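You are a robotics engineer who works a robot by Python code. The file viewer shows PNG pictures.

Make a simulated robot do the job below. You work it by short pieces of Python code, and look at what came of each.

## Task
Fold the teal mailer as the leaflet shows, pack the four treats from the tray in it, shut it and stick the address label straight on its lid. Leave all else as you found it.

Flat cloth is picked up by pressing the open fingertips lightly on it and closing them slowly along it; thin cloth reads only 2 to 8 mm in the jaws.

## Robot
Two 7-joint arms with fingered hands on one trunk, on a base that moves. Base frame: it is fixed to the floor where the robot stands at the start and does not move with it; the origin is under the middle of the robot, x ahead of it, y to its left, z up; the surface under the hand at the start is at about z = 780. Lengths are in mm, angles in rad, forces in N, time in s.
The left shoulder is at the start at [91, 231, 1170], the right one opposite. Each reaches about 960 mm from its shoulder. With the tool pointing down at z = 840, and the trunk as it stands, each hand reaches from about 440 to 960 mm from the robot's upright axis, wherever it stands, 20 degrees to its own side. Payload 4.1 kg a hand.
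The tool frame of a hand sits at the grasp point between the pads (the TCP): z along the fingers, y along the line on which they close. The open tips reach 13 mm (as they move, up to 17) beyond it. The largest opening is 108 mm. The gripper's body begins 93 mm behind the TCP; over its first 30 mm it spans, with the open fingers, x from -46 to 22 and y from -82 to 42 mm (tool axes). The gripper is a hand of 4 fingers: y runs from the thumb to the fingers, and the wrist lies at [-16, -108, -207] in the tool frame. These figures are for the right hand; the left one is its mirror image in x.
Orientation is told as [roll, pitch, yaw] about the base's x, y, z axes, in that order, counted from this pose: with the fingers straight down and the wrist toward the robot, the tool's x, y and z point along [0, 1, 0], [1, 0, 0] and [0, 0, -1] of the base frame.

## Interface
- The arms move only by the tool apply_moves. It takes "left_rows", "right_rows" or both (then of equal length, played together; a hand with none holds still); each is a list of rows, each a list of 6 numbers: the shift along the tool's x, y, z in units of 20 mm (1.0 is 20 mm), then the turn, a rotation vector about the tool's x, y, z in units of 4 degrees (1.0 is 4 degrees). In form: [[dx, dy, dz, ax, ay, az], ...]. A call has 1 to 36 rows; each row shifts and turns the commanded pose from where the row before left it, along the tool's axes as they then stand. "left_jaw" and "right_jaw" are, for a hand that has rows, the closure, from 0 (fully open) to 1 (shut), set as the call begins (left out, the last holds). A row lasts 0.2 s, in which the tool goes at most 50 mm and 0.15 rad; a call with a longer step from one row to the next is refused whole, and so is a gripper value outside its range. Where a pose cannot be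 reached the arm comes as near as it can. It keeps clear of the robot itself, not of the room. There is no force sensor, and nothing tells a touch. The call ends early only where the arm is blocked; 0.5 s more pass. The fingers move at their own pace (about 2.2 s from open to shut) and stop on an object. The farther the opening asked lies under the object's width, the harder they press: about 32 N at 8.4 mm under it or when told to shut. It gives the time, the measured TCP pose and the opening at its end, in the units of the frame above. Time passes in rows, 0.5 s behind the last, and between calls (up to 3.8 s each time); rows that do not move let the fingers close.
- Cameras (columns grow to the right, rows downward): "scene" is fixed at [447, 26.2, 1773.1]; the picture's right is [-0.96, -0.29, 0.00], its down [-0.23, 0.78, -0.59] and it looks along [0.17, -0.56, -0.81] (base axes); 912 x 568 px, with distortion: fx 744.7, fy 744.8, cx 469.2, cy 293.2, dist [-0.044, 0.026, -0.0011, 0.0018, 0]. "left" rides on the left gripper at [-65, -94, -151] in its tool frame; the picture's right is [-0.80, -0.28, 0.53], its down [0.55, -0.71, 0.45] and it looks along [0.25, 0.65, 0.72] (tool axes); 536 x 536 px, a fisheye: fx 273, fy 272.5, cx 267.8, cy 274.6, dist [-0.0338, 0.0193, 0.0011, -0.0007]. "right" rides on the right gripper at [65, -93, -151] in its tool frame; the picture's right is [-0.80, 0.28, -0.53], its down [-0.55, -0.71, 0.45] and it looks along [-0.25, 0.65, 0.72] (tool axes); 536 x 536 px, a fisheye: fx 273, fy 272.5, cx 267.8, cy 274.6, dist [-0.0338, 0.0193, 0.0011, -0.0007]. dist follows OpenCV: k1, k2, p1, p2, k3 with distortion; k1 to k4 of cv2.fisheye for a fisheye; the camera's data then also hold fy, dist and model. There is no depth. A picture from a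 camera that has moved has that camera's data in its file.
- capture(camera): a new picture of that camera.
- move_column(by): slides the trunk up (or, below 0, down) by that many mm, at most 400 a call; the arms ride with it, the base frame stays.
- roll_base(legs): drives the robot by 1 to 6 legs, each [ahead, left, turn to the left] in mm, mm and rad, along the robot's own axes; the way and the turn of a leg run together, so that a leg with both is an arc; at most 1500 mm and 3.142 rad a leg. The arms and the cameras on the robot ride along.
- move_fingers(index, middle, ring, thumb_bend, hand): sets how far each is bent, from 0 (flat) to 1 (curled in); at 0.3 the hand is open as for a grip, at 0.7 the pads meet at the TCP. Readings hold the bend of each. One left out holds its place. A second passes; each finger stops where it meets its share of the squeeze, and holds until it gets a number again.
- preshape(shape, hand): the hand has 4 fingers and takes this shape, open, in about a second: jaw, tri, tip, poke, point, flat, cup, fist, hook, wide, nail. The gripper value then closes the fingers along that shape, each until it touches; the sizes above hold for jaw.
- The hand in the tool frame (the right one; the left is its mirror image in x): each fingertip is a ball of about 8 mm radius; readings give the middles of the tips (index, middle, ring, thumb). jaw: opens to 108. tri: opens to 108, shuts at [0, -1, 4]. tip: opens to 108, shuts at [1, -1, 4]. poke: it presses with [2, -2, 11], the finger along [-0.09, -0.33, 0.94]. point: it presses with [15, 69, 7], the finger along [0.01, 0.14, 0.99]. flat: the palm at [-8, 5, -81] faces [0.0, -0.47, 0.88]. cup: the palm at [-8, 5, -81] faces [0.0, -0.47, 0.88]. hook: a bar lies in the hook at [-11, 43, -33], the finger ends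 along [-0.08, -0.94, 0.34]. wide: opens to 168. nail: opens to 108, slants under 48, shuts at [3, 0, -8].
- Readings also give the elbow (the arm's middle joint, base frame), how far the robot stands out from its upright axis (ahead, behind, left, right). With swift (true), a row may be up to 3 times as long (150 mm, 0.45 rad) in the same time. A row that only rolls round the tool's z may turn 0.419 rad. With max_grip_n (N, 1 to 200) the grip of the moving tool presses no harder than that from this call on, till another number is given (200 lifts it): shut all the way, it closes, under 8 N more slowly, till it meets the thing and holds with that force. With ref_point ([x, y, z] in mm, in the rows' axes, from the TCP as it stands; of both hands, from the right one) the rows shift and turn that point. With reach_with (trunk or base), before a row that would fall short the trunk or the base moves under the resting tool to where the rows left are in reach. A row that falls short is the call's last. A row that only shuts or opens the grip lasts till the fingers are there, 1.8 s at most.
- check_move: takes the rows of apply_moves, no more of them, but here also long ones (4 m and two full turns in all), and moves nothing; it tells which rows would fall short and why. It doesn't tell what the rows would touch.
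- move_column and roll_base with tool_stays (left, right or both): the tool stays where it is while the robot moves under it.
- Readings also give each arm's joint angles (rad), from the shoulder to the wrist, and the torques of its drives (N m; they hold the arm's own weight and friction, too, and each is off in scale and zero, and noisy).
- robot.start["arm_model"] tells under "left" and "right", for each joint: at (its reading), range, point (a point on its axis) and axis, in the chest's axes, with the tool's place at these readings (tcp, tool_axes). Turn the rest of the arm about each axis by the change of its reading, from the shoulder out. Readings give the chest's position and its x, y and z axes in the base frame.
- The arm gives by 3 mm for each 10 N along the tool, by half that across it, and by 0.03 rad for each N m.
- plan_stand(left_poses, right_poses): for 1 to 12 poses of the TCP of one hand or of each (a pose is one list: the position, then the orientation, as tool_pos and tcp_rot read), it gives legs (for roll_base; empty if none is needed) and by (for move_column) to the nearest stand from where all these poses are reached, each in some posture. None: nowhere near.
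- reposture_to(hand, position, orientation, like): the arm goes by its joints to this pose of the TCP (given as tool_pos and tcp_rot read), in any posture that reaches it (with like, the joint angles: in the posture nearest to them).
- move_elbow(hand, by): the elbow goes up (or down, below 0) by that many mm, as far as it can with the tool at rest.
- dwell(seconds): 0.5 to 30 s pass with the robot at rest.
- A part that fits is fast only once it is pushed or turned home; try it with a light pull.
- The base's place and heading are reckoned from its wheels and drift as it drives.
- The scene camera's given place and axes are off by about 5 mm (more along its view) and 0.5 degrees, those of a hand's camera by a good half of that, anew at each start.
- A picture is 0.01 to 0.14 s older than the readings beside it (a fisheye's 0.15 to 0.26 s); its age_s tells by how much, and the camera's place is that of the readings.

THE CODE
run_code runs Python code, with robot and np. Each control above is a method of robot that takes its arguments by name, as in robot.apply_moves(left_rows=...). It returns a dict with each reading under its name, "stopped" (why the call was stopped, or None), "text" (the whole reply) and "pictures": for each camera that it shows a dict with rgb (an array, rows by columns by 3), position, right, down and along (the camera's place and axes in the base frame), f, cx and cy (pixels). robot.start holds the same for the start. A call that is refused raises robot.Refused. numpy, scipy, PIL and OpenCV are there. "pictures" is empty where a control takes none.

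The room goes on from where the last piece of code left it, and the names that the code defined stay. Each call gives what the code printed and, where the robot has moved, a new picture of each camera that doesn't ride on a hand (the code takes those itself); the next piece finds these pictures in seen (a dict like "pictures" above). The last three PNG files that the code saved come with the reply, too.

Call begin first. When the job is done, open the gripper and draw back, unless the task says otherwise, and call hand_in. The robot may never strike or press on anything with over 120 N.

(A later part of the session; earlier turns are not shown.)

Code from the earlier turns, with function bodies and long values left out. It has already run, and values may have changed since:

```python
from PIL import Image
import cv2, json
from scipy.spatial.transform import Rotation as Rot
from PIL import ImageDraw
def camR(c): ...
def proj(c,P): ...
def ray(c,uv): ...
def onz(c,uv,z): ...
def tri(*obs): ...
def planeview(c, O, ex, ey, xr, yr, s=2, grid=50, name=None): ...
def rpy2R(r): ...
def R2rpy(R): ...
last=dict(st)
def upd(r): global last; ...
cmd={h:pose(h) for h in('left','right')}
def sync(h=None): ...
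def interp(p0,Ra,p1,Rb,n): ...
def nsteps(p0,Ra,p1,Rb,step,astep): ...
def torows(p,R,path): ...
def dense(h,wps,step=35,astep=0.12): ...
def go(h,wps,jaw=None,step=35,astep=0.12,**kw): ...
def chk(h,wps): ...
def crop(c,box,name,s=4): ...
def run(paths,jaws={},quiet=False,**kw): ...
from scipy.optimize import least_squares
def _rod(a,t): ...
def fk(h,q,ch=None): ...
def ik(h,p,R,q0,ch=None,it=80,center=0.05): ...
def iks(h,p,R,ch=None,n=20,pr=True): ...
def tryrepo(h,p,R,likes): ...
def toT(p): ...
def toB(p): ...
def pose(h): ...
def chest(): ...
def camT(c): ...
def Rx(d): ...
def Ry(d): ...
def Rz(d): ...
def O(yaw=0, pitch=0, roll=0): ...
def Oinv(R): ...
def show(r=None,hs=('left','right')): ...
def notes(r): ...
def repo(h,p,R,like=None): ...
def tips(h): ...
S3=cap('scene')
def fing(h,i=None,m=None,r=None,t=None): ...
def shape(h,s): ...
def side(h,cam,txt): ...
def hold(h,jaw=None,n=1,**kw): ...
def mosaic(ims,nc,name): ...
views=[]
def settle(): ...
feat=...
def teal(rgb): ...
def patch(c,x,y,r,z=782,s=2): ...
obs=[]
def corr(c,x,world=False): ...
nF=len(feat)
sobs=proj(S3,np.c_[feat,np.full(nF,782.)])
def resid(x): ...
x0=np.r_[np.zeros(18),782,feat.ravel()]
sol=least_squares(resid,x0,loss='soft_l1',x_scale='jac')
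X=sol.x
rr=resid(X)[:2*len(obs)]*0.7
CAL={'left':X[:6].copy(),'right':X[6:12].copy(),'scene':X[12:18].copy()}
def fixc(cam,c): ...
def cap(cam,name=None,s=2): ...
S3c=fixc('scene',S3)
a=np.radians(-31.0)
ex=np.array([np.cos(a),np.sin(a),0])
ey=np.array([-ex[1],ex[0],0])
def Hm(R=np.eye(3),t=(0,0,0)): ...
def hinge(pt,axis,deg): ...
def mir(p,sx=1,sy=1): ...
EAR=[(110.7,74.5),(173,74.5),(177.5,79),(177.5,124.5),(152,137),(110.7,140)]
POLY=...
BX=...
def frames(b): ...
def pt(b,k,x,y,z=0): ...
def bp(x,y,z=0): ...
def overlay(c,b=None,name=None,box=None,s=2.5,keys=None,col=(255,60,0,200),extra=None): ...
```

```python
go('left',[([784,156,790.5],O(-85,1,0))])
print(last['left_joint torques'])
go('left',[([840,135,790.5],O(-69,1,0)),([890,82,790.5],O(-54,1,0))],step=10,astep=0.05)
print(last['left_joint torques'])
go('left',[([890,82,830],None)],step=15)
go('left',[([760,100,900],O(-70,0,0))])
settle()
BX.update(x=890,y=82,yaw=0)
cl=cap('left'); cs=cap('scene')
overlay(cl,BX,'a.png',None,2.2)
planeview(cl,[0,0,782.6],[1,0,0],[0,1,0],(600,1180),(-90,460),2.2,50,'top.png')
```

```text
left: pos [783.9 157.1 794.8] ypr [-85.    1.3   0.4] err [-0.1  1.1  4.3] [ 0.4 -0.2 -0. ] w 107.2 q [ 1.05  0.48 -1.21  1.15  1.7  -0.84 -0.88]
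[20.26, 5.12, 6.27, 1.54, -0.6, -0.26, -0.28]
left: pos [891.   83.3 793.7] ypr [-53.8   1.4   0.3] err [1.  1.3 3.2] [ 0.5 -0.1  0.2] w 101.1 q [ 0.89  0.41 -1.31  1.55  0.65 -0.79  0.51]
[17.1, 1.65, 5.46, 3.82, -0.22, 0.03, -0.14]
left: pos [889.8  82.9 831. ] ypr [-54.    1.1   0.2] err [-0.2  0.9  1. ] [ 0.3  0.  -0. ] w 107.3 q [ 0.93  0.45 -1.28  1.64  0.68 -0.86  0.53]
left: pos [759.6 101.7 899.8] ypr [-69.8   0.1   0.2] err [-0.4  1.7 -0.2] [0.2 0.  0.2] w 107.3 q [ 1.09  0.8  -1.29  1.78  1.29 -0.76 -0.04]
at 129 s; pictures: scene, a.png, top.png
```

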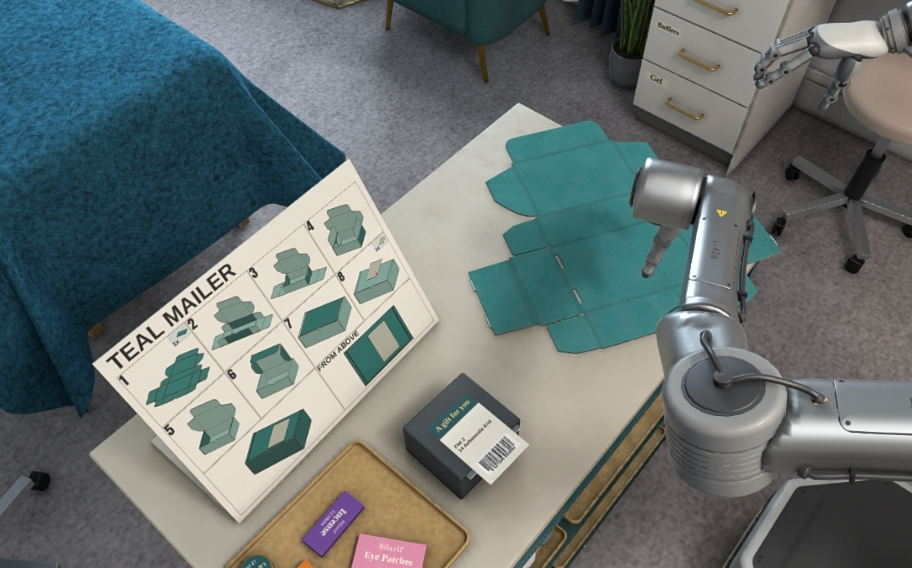

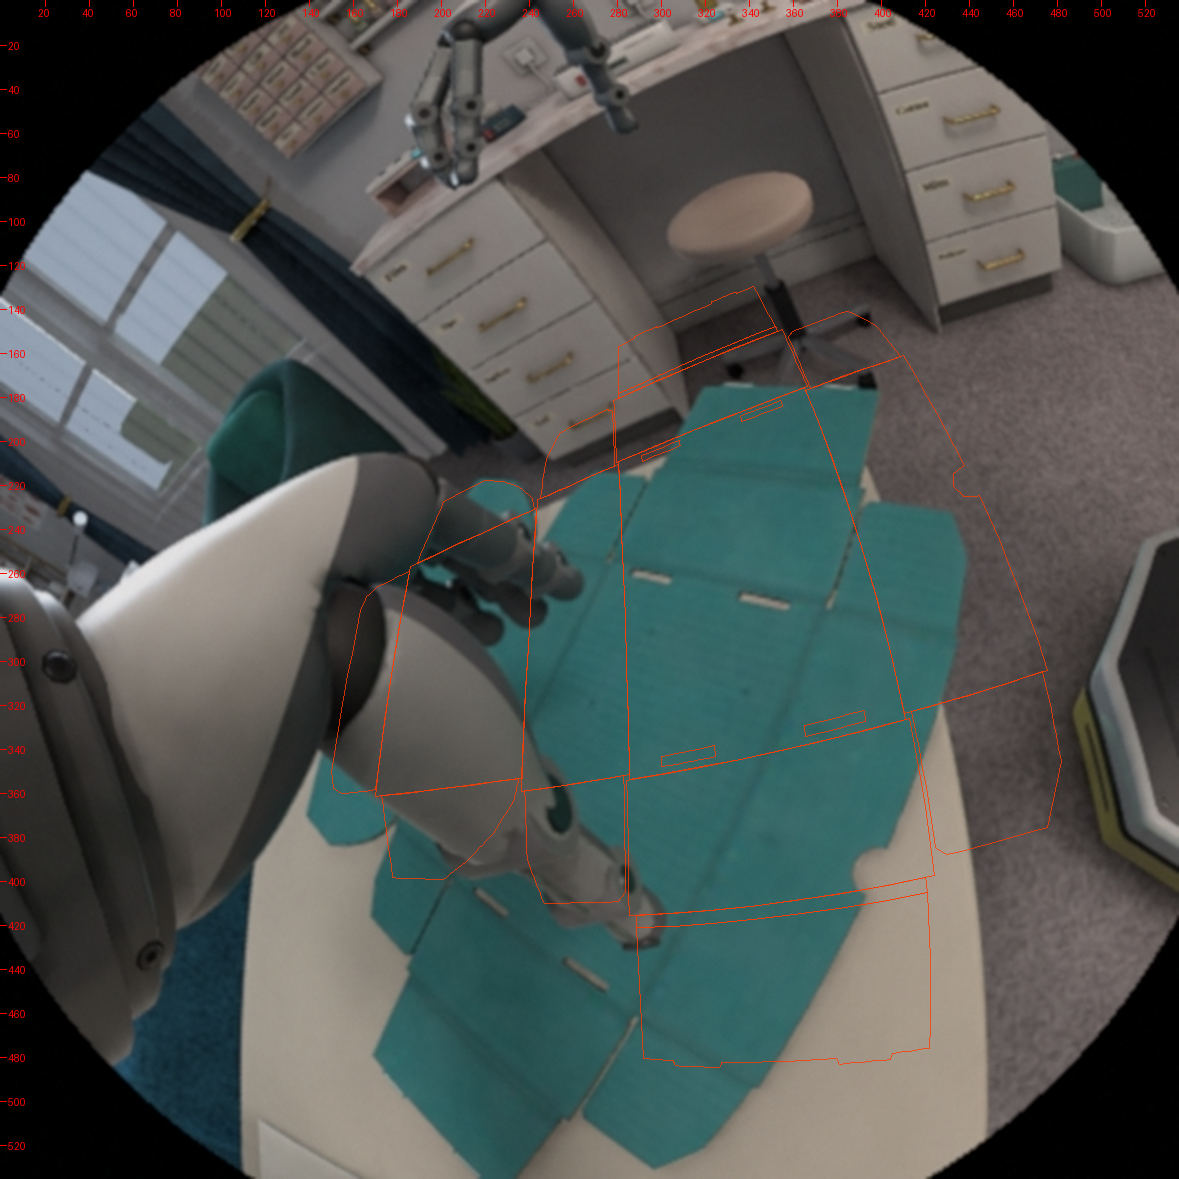

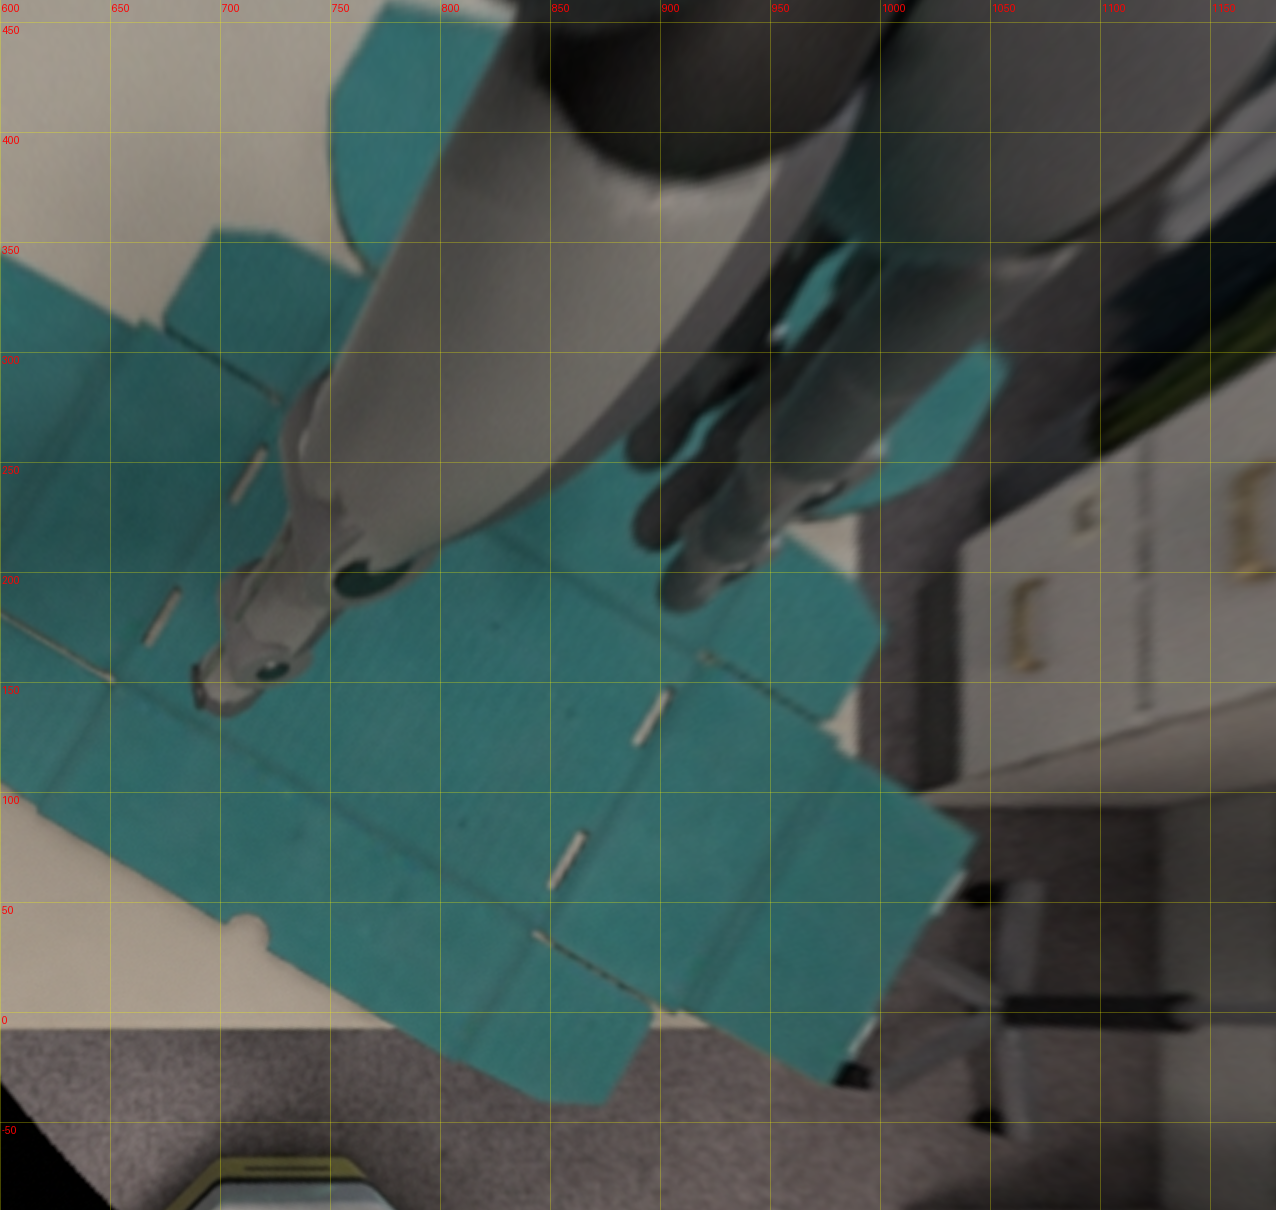

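```python
BX.update(x=784.3,y=156.2,yaw=-31)
def fingw(h,i=None,m=None,r=None,t=None,n=3):
    for k in range(n):
        fing(h,i,m,r,t)
        if all(v is None or abs(v-b)<0.06 for v,b in zip((i,m,r,t),last[h+'_bend'])): break
    print(last[h+'_bend'],last[h+'_fingertips'])
fingw('left',0.05,0.05,0.03,0.0)
settle(); print(last['left_fingertips'])
side('left','right','open').save('a.png')
```

```text
[0.08, 0.08, 0.03, 0.03] [[-12.1, 93.4, -15.6], [11.6, 103.0, -11.2], [33.5, 102.9, -22.0], [10.1, -82.3, -8.2]]
[[-11.8, 97.6, -19.9], [11.1, 108.1, -14.0], [33.5, 102.9, -22.0], [10.1, -82.3, -8.2]]
open [[-11.8, 97.6, -19.9], [11.1, 108.1, -14.0], [33.5, 102.9, -22.0], [10.1, -82.3, -8.2]] 166.7
at 131 s; pictures: scene, a.png
```

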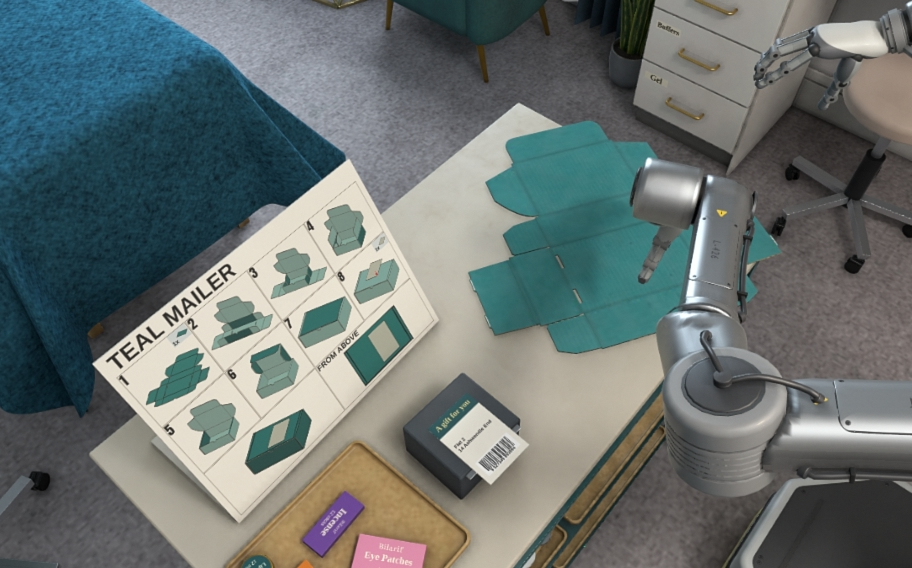

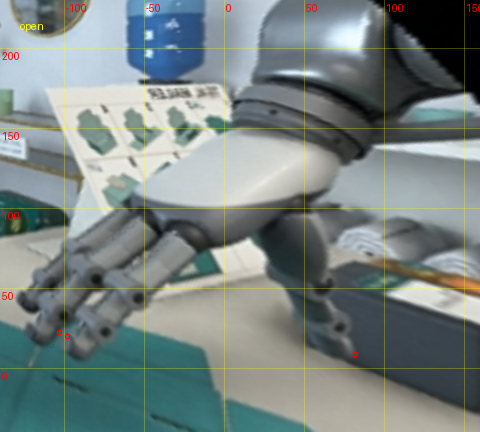

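```python
go('left',[([775,156,810],O(-90,-2,0)),([775,156,784],None,10)])
for z in range(782,769,-2):
    go('left',[([775,156,z],None)],quiet=True); p,R=pose('left'); print(z,p.round(1),Oinv(R).round(1),tips('left')[:,2].round(1),last['left_joint torques'],last['left_bend'])
    if p[2]-z>3.5: break
zz=z
go('left',[([805,136,zz],O(-80,-2,0))],step=10,astep=0.05)
cl=cap('left')
planeview(cl,[0,0,782.6],[1,0,0],[0,1,0],(600,1180),(-90,460),1.6,50,'top.png')
```

```text
left: pos [775.3 156.8 784.4] ypr [-90.1  -2.1  -0.1] err [0.3 0.8 0.4] [-0.1  0.1 -0.1] w 166.6 q [ 1.08  0.44 -1.24  1.07  1.75 -0.91 -0.99]
782 [775.3 156.4 781.8] [-90.1  -2.1  -0.1] [798.1 791.8 799.9 793. ] [24.72, 6.96, 8.12, 1.5, -0.47, 0.18, -0.2] [0.05, 0.05, 0.02, 0.03]
780 [776.5 156.8 781.7] [-90.1  -2.1  -0.1] [798.  791.7 799.8 792.9] [24.98, 6.77, 8.08, 2.61, -0.51, 0.12, -0.15] [0.05, 0.05, 0.02, 0.02]
778 [776.9 158.8 779.8] [-90.1  -2.1   0.1] [796.1 789.8 798.  792. ] [23.63, 6.08, 7.81, 2.03, -0.48, 0.03, -0.2] [0.05, 0.05, 0.02, 0.0]
776 [775.8 156.6 779.4] [-90.2  -2.1   0.3] [795.6 789.5 797.7 790.7] [21.37, 6.22, 6.34, 1.99, -0.3, -0.18, -0.17] [0.05, 0.05, 0.02, 0.03]
774 [776.2 158.4 777.2] [-90.1  -1.9   0.2] [793.7 790.9 795.8 789.5] [22.06, 5.5, 7.2, 1.3, -0.21, -0.09, -0.15] [0.05, 0.03, 0.02, 0.02]
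772 [776.  158.8 777.5] [-90.1  -2.5   0.4] [793.  788.7 795.2 789.5] [18.78, 4.5, 5.42, 1.6, -0.29, 0.02, -0.23] [0.05, 0.03, 0.02, 0.02]
left: pos [805.7 139.9 777.5] ypr [-80.2  -2.    0.3] err [0.7 3.9 5.5] [ 0.3  0.1 -0.2] w 169.2 q [ 1.08  0.47 -1.35  1.24  1.57 -0.72 -0.6 ]
at 138 s; pictures: scene, top.png
```

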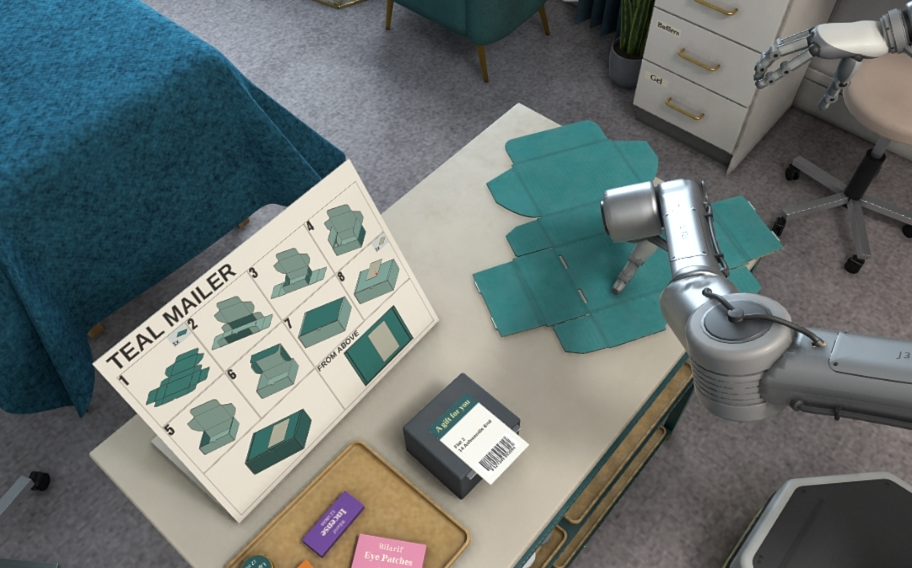

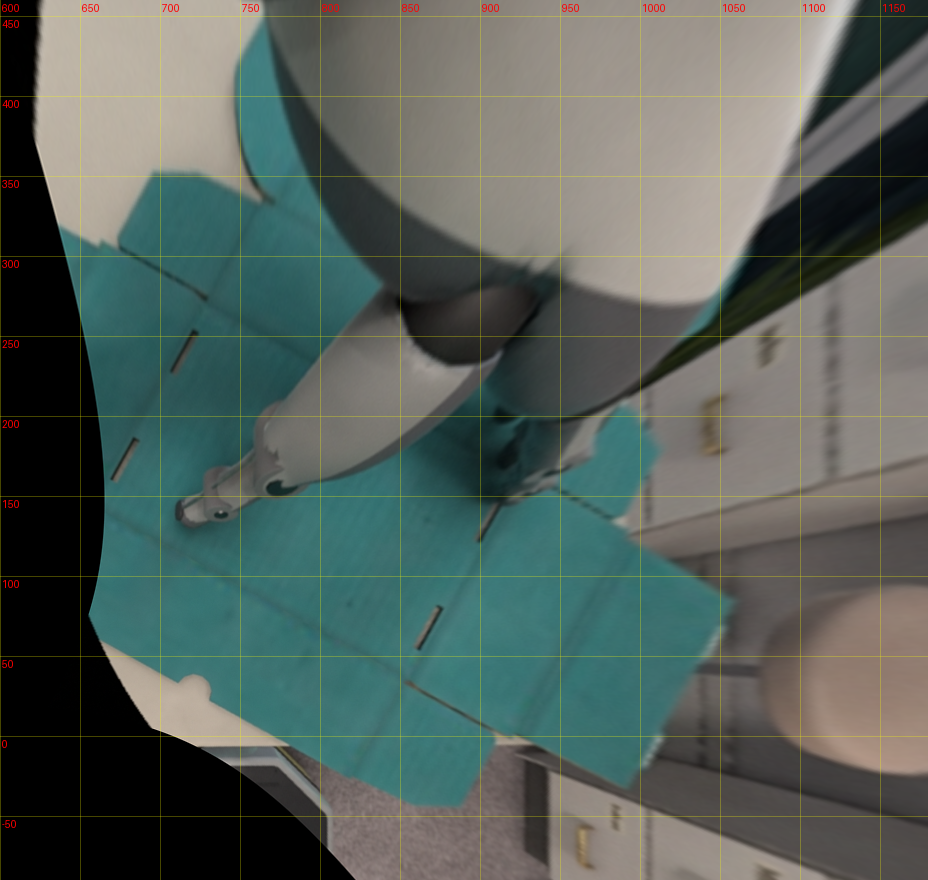

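```python
from matplotlib.path import Path as MPath
```

```text
Traceback (most recent call last):
  File "code24", line 2, in <module>
    from matplotlib.path import Path as MPath
ModuleNotFoundError: No module named 'matplotlib'
at 138 s; pictures: none, as the robot has not moved
```

```python
from scipy.ndimage import map_coordinates, gaussian_filter
def inpoly(poly,P):
    poly=np.array(poly); x,y=P[:,0],P[:,1]; ins=np.zeros(len(P),bool)
    for (x1,y1),(x2,y2) in zip(poly,np.roll(poly,-1,0)):
        if y1==y2: continue
        ins^=((y1>y)!=(y2>y))&(x<(x2-x1)*(y-y1)/(y2-y1)+x1)
    return ins
SAMP={}
for k,p in POLY.items():
    p=np.array(p+[p[0]],float); S=[];Tn=[]
    for i in range(len(p)-1):
        Ln=np.linalg.norm(p[i+1]-p[i]); n=int(Ln/7)
        for j in range(n): S.append(p[i]+(p[i+1]-p[i])*(j+.5)/n); Tn.append((p[i+1]-p[i])/Ln)
    SAMP[k]=(np.array(S),np.array(Tn))
def samples(b):
    M=frames(b); P=[];Tn=[];K=[]
    for k,(S,t) in SAMP.items():
        P.append(S@M[k][:3,:2].T+M[k][:3,3]); Tn.append(t@M[k][:3,:2].T); K+=[k]*len(S)
    return np.concatenate(P),np.concatenate(Tn),np.array(K)
def visible(c,b,P):
    M=frames(b); v=np.ones(len(P),bool)
    for k,p in POLY.items():
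        if k[0]=='s': continue
        Mi=np.linalg.inv(M[k]); o=Mi[:3,:3]@c['position']+Mi[:3,3]; Q=P@Mi[:3,:3].T+Mi[:3,3]
        t=o[2]/(o[2]-Q[:,2]+1e-9); H=o+(Q-o)*t[:,None]
        v&=~((t>0)&((1-t)*np.linalg.norm(Q-o,axis=1)>4)&inpoly(p,H))
    return v
def fit(cams,keys,b=None,ranges=(8,5,3,2),only=None,pr=True):
    b=dict(b or BX); pre=[]
    for c in cams:
        f=c['rgb'].astype(np.float32); pre.append((gaussian_filter(teal(c['rgb']),0.6),gaussian_filter(np.log(f[...,1]+5),0.6)))
    for rg in ranges:
        P,Tn,K=samples(b); data=[]
        for c,(tl,lg) in zip(cams,pre):
            uv=proj(c,P); d=proj(c,P+Tn)-uv; d/=np.linalg.norm(d,axis=1)[:,None]+1e-9; nr=np.c_[-d[:,1],d[:,0]]
            ts=np.arange(-rg-1,rg+1.01,0.25); G=uv[:,None]+nr[:,None]*ts[None,:,None]
            A=map_coordinates(tl,[G[...,1],G[...,0]],order=1); Lg=map_coordinates(lg,[G[...,1],G[...,0]],order=1)
            mx=np.maximum(A[:,8:],A[:,:-8]); g=(abs(A[:,8:]-A[:,:-8])*2+abs(Lg[:,8:]-Lg[:,:-8]))*(mx>0.15)
            j=g.argmax(1); gm=g.max(1); off=ts[4:-4][j]
            ok=visible(c,b,P)&(gm>0.12)&(j>0)&(j<g.shape[1]-1)&(uv>3).all(1)&(uv<np.array(tl.shape[::-1])-3).all(1)
            if only: ok&=np.isin(K,only)
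            data.append((c,np.where(ok)[0],(uv+nr*off[:,None])[ok],nr[ok]))
        x0=np.array([b[k] for k in keys],float)
        def rs(x):
            bb=dict(b); bb.update(zip(keys,x)); P=samples(bb)[0]
            return np.concatenate([((proj(c,P[i])-u)*n).sum(1) for c,i,u,n in data]+[(x-x0)*0.05])
        s=least_squares(rs,x0,loss='cauchy',f_scale=max(0.7,rg/3)); b.update(zip(keys,[float(v) for v in s.x]))
    if pr: print({k:round(b[k],1) for k in keys},'n',len(s.fun),'med',np.median(abs(s.fun)).round(2))
    return b
go('left',[(cmd['left'][0]+[0,0,50],None,15),([680,60,900],O(-60,10,0))]); settle()
cl=cap('left');cs=cap('scene')
BX=fit([cl,cs],['x','y','yaw'],dict(BX,x=791,y=152,yaw=-29.3))
overlay(cl,BX,'a.png',None,2)
def Ov(z,y):
    z=np.array(z,float);z/=np.linalg.norm(z);y=np.array(y,float);y-=z*(y@z);y/=np.linalg.norm(y);return np.array([np.cross(y,z),y,z]).T
def dirv(yaw,dn=0): a=np.radians(yaw);d=np.radians(dn); return np.array([-np.sin(a)*np.cos(d),np.cos(a)*np.cos(d),-np.sin(d)])
cp,cR=chest()
for dz in(0,-100):
  for p,yw in(([1030,60,782],50),([1140,115,782],80)):
    for y in(1,-1):
        print(dz,p,y); iks('right',p,Ov(dirv(yw),[0,0,y]),(cp+[0,0,dz],cR),n=8)
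```

```text
left: pos [678.9  61.  902.4] ypr [-60.3  10.1   0.1] err [-1.1  1.   2.4] [ 0.1 -0.  -0.3] w 167.4 q [ 0.84  1.06 -1.21  2.02  1.04 -0.54  0.16]
{'x': 791.0, 'y': 153.4, 'yaw': -29.5} n 651 med 0.63
0 [1030, 60, 782] 1
right [ 0.54  0.33 -1.68  0.35  1.12  1.84  0.34] margin 0.16 elbow [1134. -259.  948.] wrist [1199.  -61.  675.]
right [ 0.52  0.16  1.12  0.4   1.67 -1.91 -2.21] margin 0.1 elbow [1127. -252.  951.] wrist [1199.  -61.  674.]
0 [1030, 60, 782] -1
right [ 0.27  0.88 -0.87  1.42 -1.15  0.33 -1.3 ] margin 1.1 elbow [1330. -350. 1022.] wrist [1178.  -85.  890.]
right [ 1.    1.   -1.9   1.43 -2.03 -0.31  0.22] margin 0.66 elbow [1319. -190. 1173.] wrist [1178.  -85.  890.]
right [ 0.91  1.05 -1.7   1.77  2.38  0.2   1.99] margin 0.48 elbow [1337. -213. 1165.] wrist [1178.  -85.  890.]
right [ 1.07 -0.36  1.93  1.58 -0.17 -1.74  0.99] margin 0.04 elbow [ 899. -169. 1059.] wrist [1178.  -85.  890.]
0 [1140, 115, 782] 1
0 [1140, 115, 782] -1
right [ 0.53  0.64 -0.25  0.9   1.66 -1.4   1.5 ] margin 0.61 elbow [1258. -245. 1019.] wrist [1341.   63.  890.]
right [ 0.65  0.74 -1.05  0.47 -0.65  1.26 -2.16] margin 0.43 elbow [1267. -222. 1048.] wrist [1341.   63.  890.]
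right [ 1.09  0.7  -2.27  0.5  -2.65 -1.22  0.88] margin 0.21 elbow [1227. -134. 1136.] wrist [1341.   63.  890.]
right [ 0.66  0.27  0.73  0.8   0.69 -1.8   1.29] margin 0.21 elbow [1148. -197.  998.] wrist [1341.   63.  890.]
right [ 0.81  0.22  1.16  0.69  0.23 -1.82  1.1 ] margin 0.18 elbow [1128. -162. 1029.] wrist [1341.   63.  890.]
-100 [1030, 60, 782] 1
right [ 0.22  0.55 -0.71  1.12  0.26  1.27  0.43] margin 0.74 elbow [1233. -353.  843.] wrist [1199.  -61.  674.]
right [ 0.21  0.02  0.61  1.26  2.14 -1.51 -1.78] margin 0.42 elbow [1078. -357.  797.] wrist [1199.  -61.  674.]
right [ 0.55  0.77 -1.19  0.92 -2.36 -1.5  -2.71] margin 0.29 elbow [1282. -259.  928.] wrist [1199.  -61.  674.]
-100 [1030, 60, 782] -1
right [ 0.45  1.13 -1.03  1.67 -1.26  0.25 -0.9 ] margin 0.84 elbow [1379. -318. 1015.] wrist [1178.  -85.  890.]
right [ 1.23  1.18 -1.92  1.99  2.55  0.27  2.  ] margin 0.32 elbow [1345. -197. 1167.] wrist [1178.  -85.  890.]
right [ 1.48 -0.2   2.34  1.75 -0.57 -1.77  0.74] margin 0.2 elbow [ 907. -101. 1086.] wrist [1178.  -85.  890.]
-100 [1140, 115, 782] 1
-100 [1140, 115, 782] -1
right [ 0.6   0.95 -0.87  0.88 -0.81  1.21 -1.87] margin 0.8 elbow [1331. -254.  992.] wrist [1341.   63.  890.]
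right [ 0.49  0.85 -0.35  1.27  1.84 -1.33  1.76] margin 0.68 elbow [1320. -273.  959.] wrist [1341.   63.  890.]
right [ 1.36  0.91 -2.35  0.94 -2.67 -1.09  0.87] margin 0.2 elbow [1269. -129. 1155.] wrist [1341.   63.  890.]
right [ 1.18  0.17  1.89  0.92 -0.61 -1.96  0.83] margin 0.04 elbow [1079.  -93. 1027.] wrist [1341.   63.  890.]
at 141 s; pictures: scene, a.png
```

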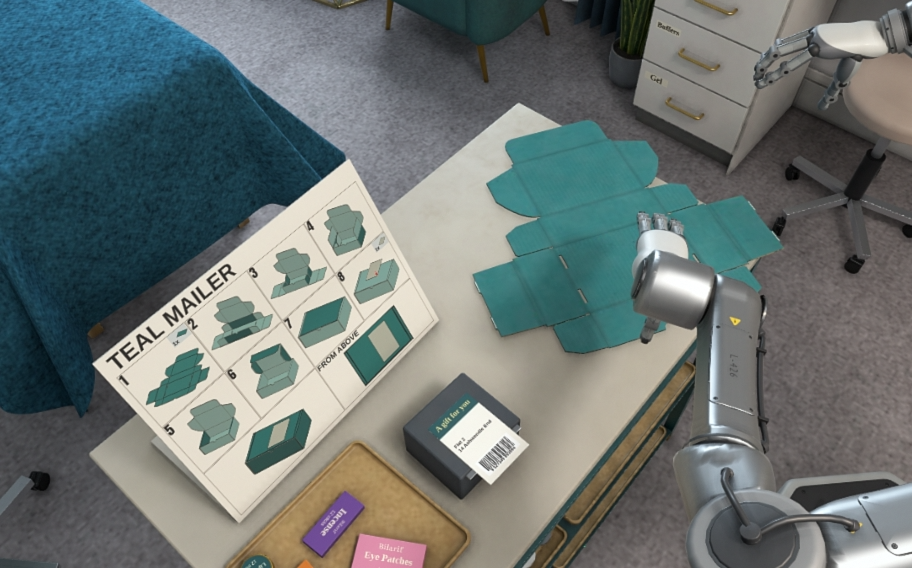

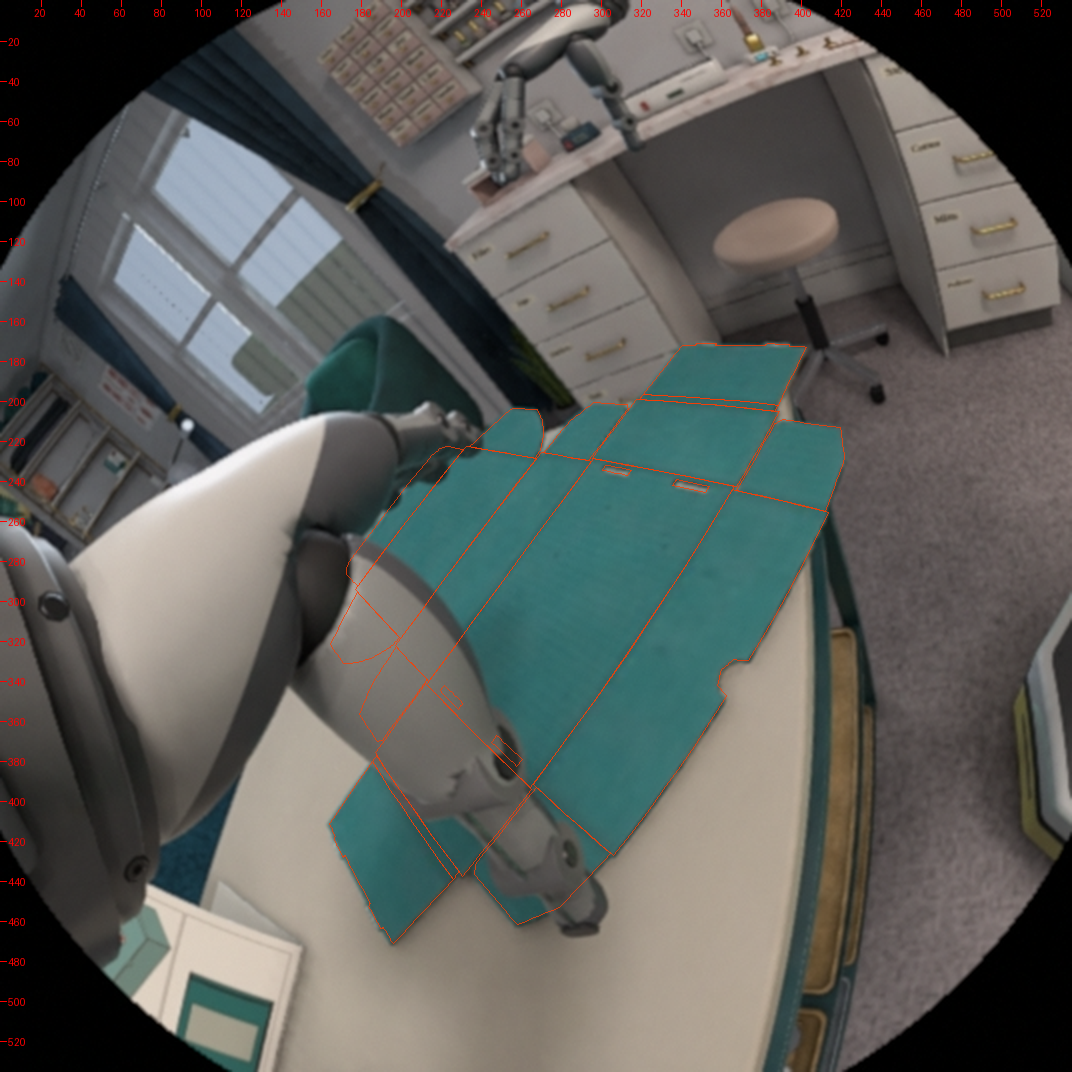

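```python
def chk(h,wps,step=45,astep=0.14):
    path=dense(h,wps,step,astep)
    if len(path)>36: path=dense(h,wps,step*len(path)/30,astep*len(path)/30)
    r=robot.check_move(**{h+'_rows':torows(*cmd[h],path)}); print(len(path),r['text']); return r
def column(by):
    r=upd(robot.move_column(by=float(by)))
    for h in cmd: cmd[h]=(cmd[h][0]+[0,0,by],cmd[h][1])
    show(r)
go('left',[([680,60,960],None)],quiet=True)
column(-60)
Rg=Ov(dirv(56),[0,0,-1]); G=bp(247,42); G[2]=781.6; print(G)
wps=[([1150,0,900],O(55,15,-60)),(G-Rg[:,2]*90+[0,0,20],Rg)]
chk('right',wps)
wps2=[([1150,0,900],O(-30,15,60)),(G-Rg[:,2]*90+[0,0,20],Rg)]
print(Oinv(Rg))
chk('right',[(G-Rg[:,2]*90+[0,0,20],Rg)])
```

```text
left: pos [681.1  59.6 902.6] ypr [-60.3  10.1   0.2] err [ 1.1 -0.4  2.6] [ 0.2  0.  -0.2] w 167.4 q [ 0.93  1.12 -1.19  2.1   1.12 -0.6   0.2 ]
right: pos [1101.    82.1  922.4] ypr [30.4 20.1  0. ] err [1.  2.1 2.4] [0.  0.  0.4] w 104.6 q [ 0.44  1.26 -0.76  2.13  0.58 -0.55  0.72]
[1026.73196726   68.36133483  781.6       ]
27 every row is in reach
right fingertips at the last pose, as now bent (base frame): [[175.0, -1039.0, 743.0], [165.0, -1023.0, 741.0], [152.0, -1010.0, 741.0], [165.0, -1027.0, 864.0]]
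solution.py:74: UserWarning: Gimbal lock detected. Setting third angle to zero since it is not possible to uniquely determine all angles.
[ -0. -90. 124.]
21 every row is in reach
right fingertips at the last pose, as now bent (base frame): [[175.0, -1039.0, 743.0], [165.0, -1023.0, 741.0], [152.0, -1011.0, 741.0], [165.0, -1026.0, 864.0]]
at 143 s; pictures: scene
```

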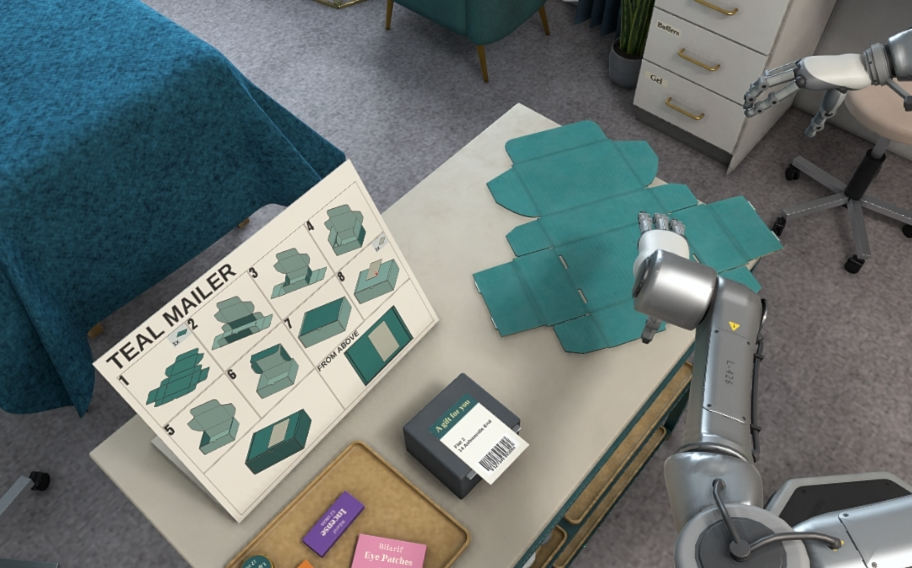

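```python
import warnings; warnings.filterwarnings('ignore')
def show(r=None,hs=('left','right')):
    for h in hs:
        p,R=pose(h); e=p-cmd[h][0]; ea=np.degrees(Rot.from_matrix(R@cmd[h][1].T).as_rotvec())
        print(f"{h}: pos {p.round(1)} err {e.round(1)} {ea.round(1)} w {last[h+'_grip_width']} q {np.round(last[h+'_joint angles'],2)}")
    if r is not None and r.get('stopped'): print('STOPPED',r['stopped'])
shape('right','jaw')
go('right',[(G-Rg[:,2]*110+[0,0,130],Rg),(G-Rg[:,2]*70,Rg)],jaw=0.55)
go('right',[(G,Rg)],step=12)
settle(); print(tips('right').round(1))
cr=cap('right'); overlay(cr,BX,'a.png',None,2)
```

```text
right: pos [1084.2   30.   784.2] err [-0.6  0.8  2.6] [-0.   0.1  0.3] w 48.5 q [ 0.08  0.98 -0.5   1.93  1.4  -0.64  2.47]
right: pos [1026.5   72.1  784.5] err [-0.2  3.7  2.9] [-0.2  0.1  0.4] w 48.5 q [ 0.2   0.84 -0.56  1.88  1.21 -0.69  2.63]
[[1028.3   80.2  752.2]
 [1017.7   66.1  752.5]
 [1011.8   49.7  751.3]
 [1022.5   71.1  817.9]]
at 153 s; pictures: scene, a.png
```

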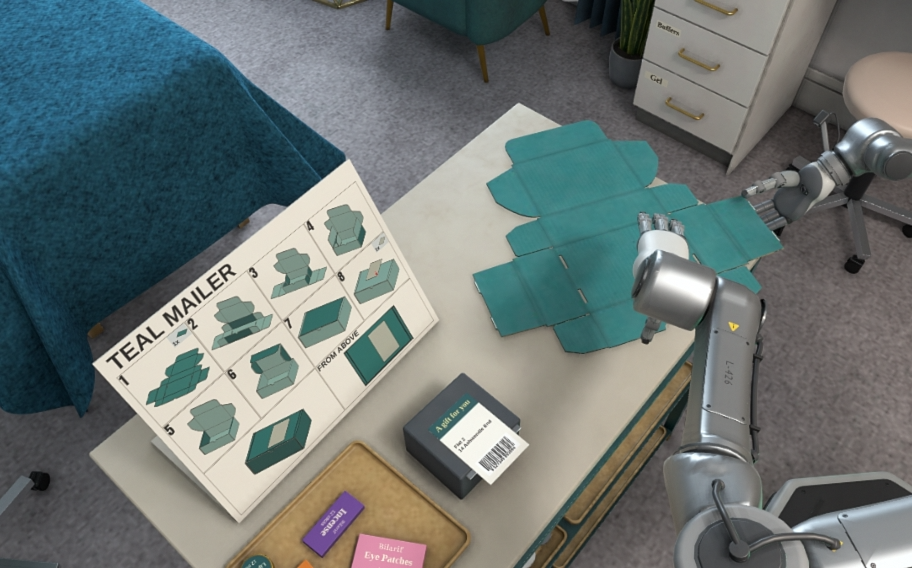

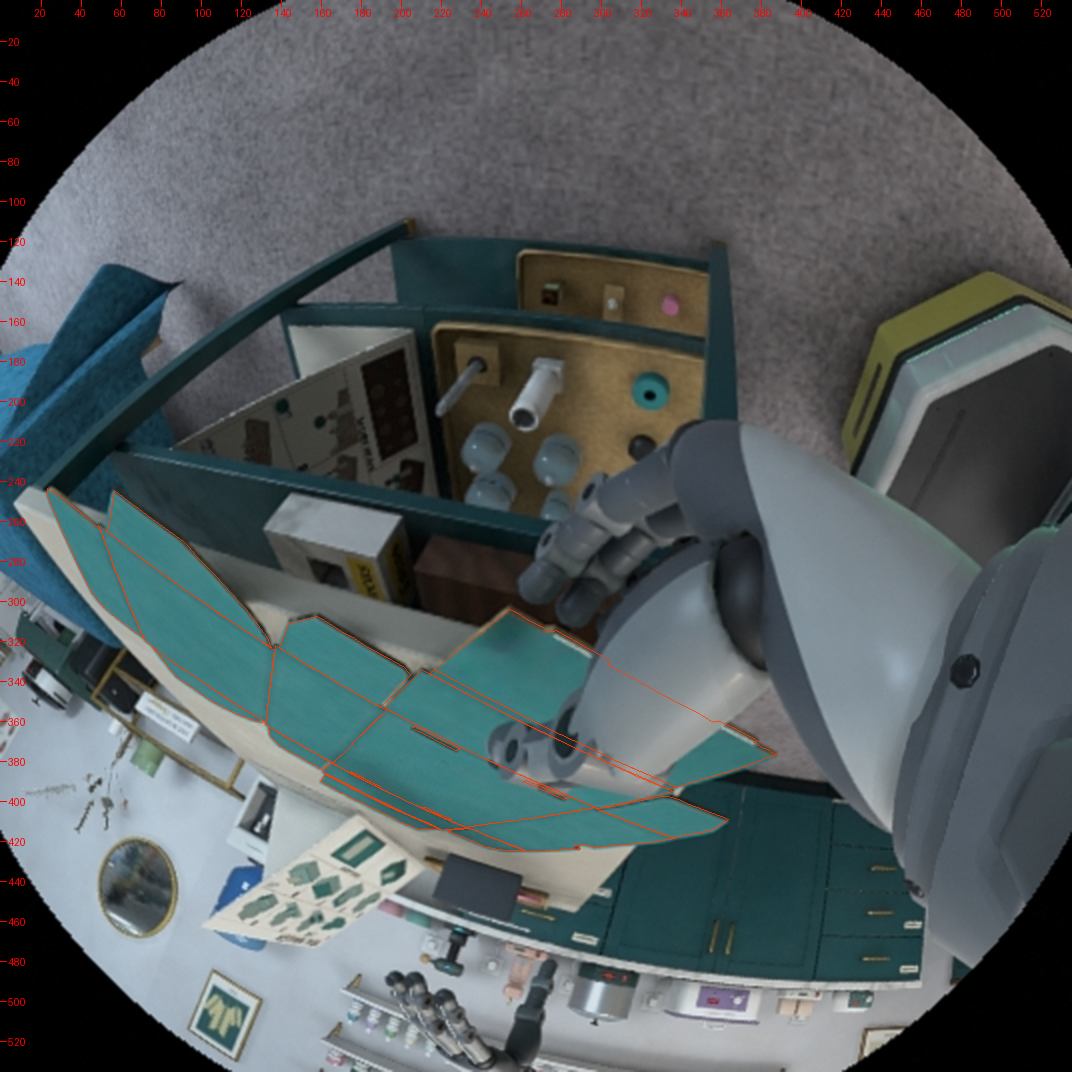

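```python
def trim(h):
    tgt=cmd[h]; sync(h); go(h,[tgt],quiet=True)
trim('right'); show(None,['right'])
hold('right',1.0,1,max_grip_n=20); hold('right',None,3); show(None,['right']); print(last['right_fingertips'],tips('right').round(1))
p0,Rr0=cmd['right']; b0=dict(BX)
def carry(b0,b1,p0,Rr0,n):
    out=[]
    for i in range(1,n+1):
        f=i/n; c0=np.array([b0['x'],b0['y'],0]); c=c0+f*(np.array([b1['x'],b1['y'],0])-c0); Q=Rz(f*(b1['yaw']-b0['yaw']))
        out.append((c+Q@(p0-c0),Q@Rr0))
    return out
b1=dict(BX,x=890,y=80,yaw=0)
path=carry(b0,b1,p0,Rr0,20)
print(robot.check_move(right_rows=torows(*cmd['right'],path))['text'])
```

```text
right: pos [1026.2   67.3  780.7] err [-0.5 -1.1 -0.9] [ 0.  -0.   0.1] w 48.5 q [ 0.19  0.84 -0.56  1.89  1.21 -0.68  2.62]
right: pos [1027.7   68.6  780.3] err [ 1.   0.2 -1.3] [-0.  -0.  -0.3] w 0.0 q [ 0.18  0.84 -0.56  1.89  1.19 -0.68  2.64]
[[5.6, 3.2, 3.9], [-10.5, 2.6, 4.3], [-28.6, 2.3, 1.2], [1.1, -10.1, 3.4]] [[1027.6   75.4  777.1]
 [1018.2   62.3  777.7]
 [1010.6   45.6  778. ]
 [1025.5   71.4  790.4]]
every row is in reach
right fingertips at the last pose, as now bent (base frame): [[252.0, -1105.0, 777.0], [238.0, -1098.0, 777.0], [221.0, -1092.0, 778.0], [247.0, -1104.0, 790.0]]
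at 157 s; pictures: scene
```

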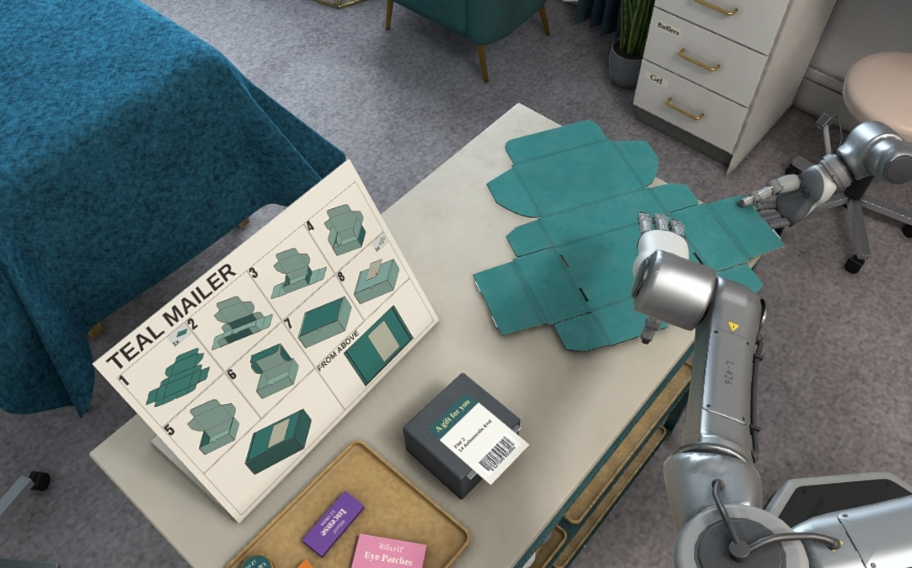

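```python
run({'right':path[:10]})
cl=cap('left');cs=cap('scene')
BX=fit([cl,cs],['x','y','yaw'],dict(BX,x=840.5,y=116.7,yaw=-14.8),ranges=(12,8,5,3))
overlay(cl,BX,'a.png',None,2)
```

```text
right: pos [1091.3   93.8  779.8] err [ 1.2 -0.6 -1.8] [-0.  -0.2 -0.2] w 0.0 q [ 0.36  0.9  -0.51  1.54  1.78 -0.95  1.99]
{'x': 844.6, 'y': 123.2, 'yaw': -15.9} n 734 med 0.99
at 159 s; pictures: scene, a.png
```

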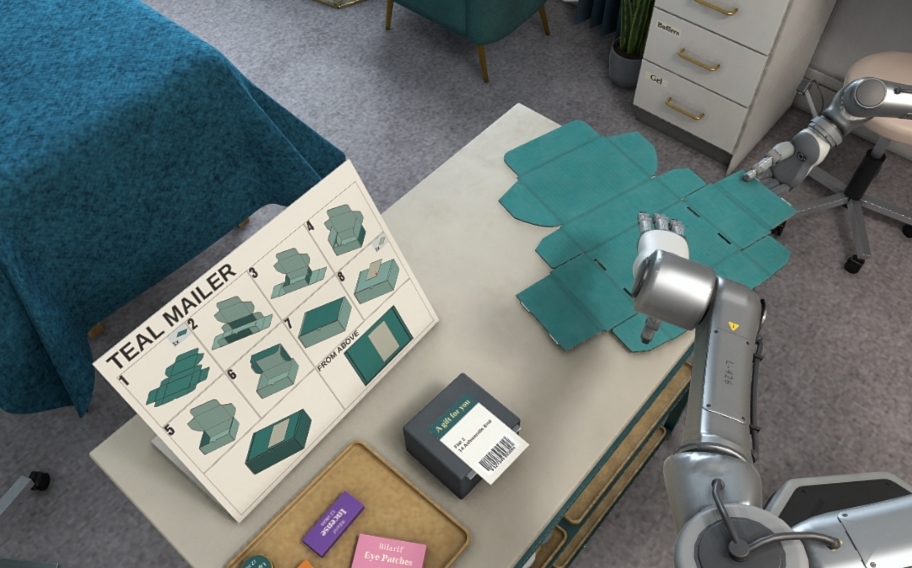

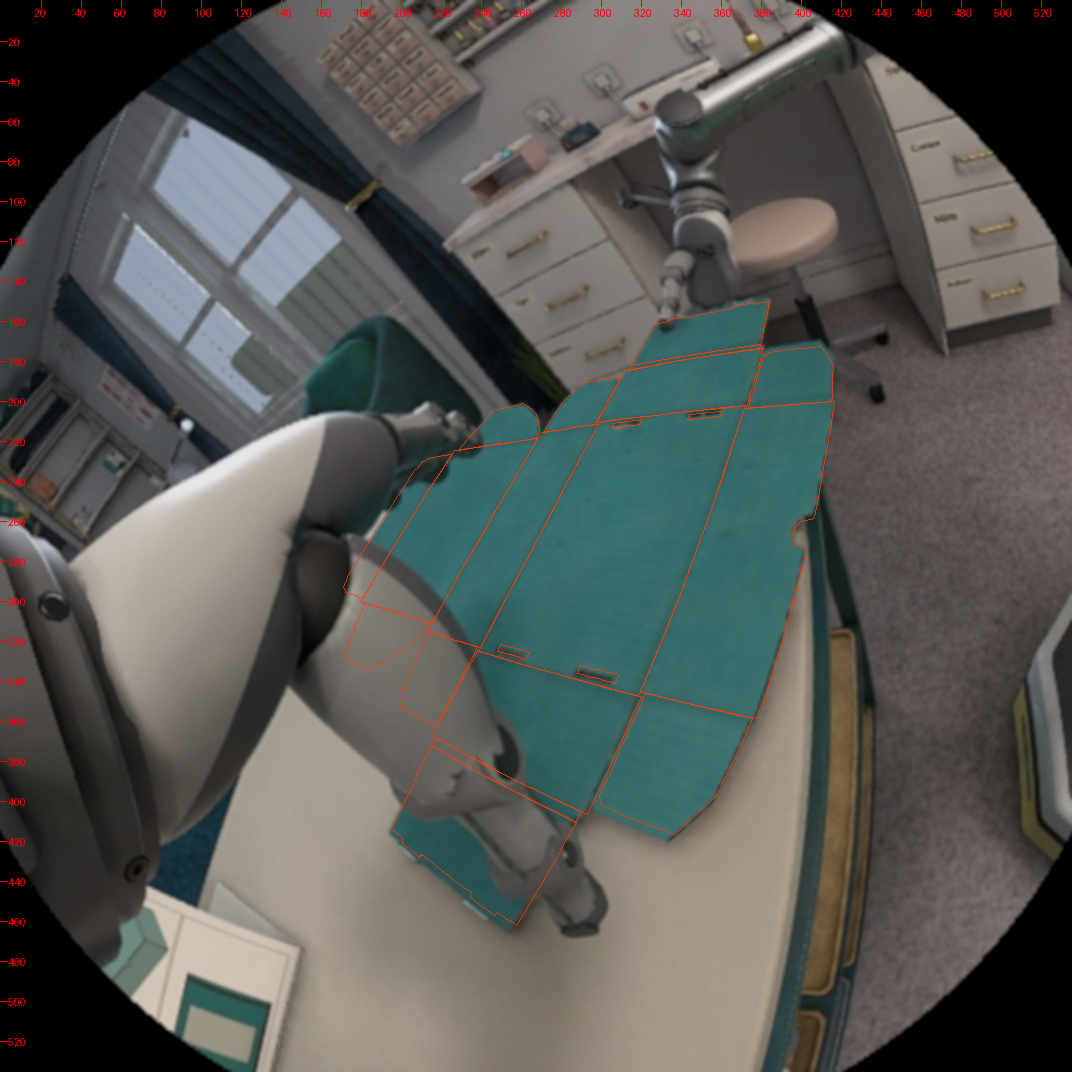

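```python
run({'right':path[10:]})
hold('right',0.5,1); hold('right',None,2)
p,Rr=cmd['right']; go('right',[(p-Rr[:,2]*45,None)],step=15)
settle(); cl=cap('left');cs=cap('scene');cr=cap('right')
BX=fit([cl,cs,cr],['x','y','yaw'],dict(BX,x=890,y=82,yaw=-0.5),ranges=(12,8,5,3))
overlay(cr,BX,'a.png',None,2)
```

```text
right: pos [1137.9  121.7  779.6] err [ 0.9 -0.3 -2. ] [ 0.1  0.1 -0.4] w 0.0 q [ 0.6   0.8  -0.49  1.02  1.91 -1.37  1.55]
right: pos [1181.7  118.2  778.6] err [-0.2 -0.3 -3. ] [-0.1  0.1 -0.2] w 53.6 q [ 0.65  0.8  -0.46  0.84  1.91 -1.46  1.43]
{'x': 888.6, 'y': 89.3, 'yaw': -2.1} n 1119 med 0.69
at 167 s; pictures: scene, a.png
```

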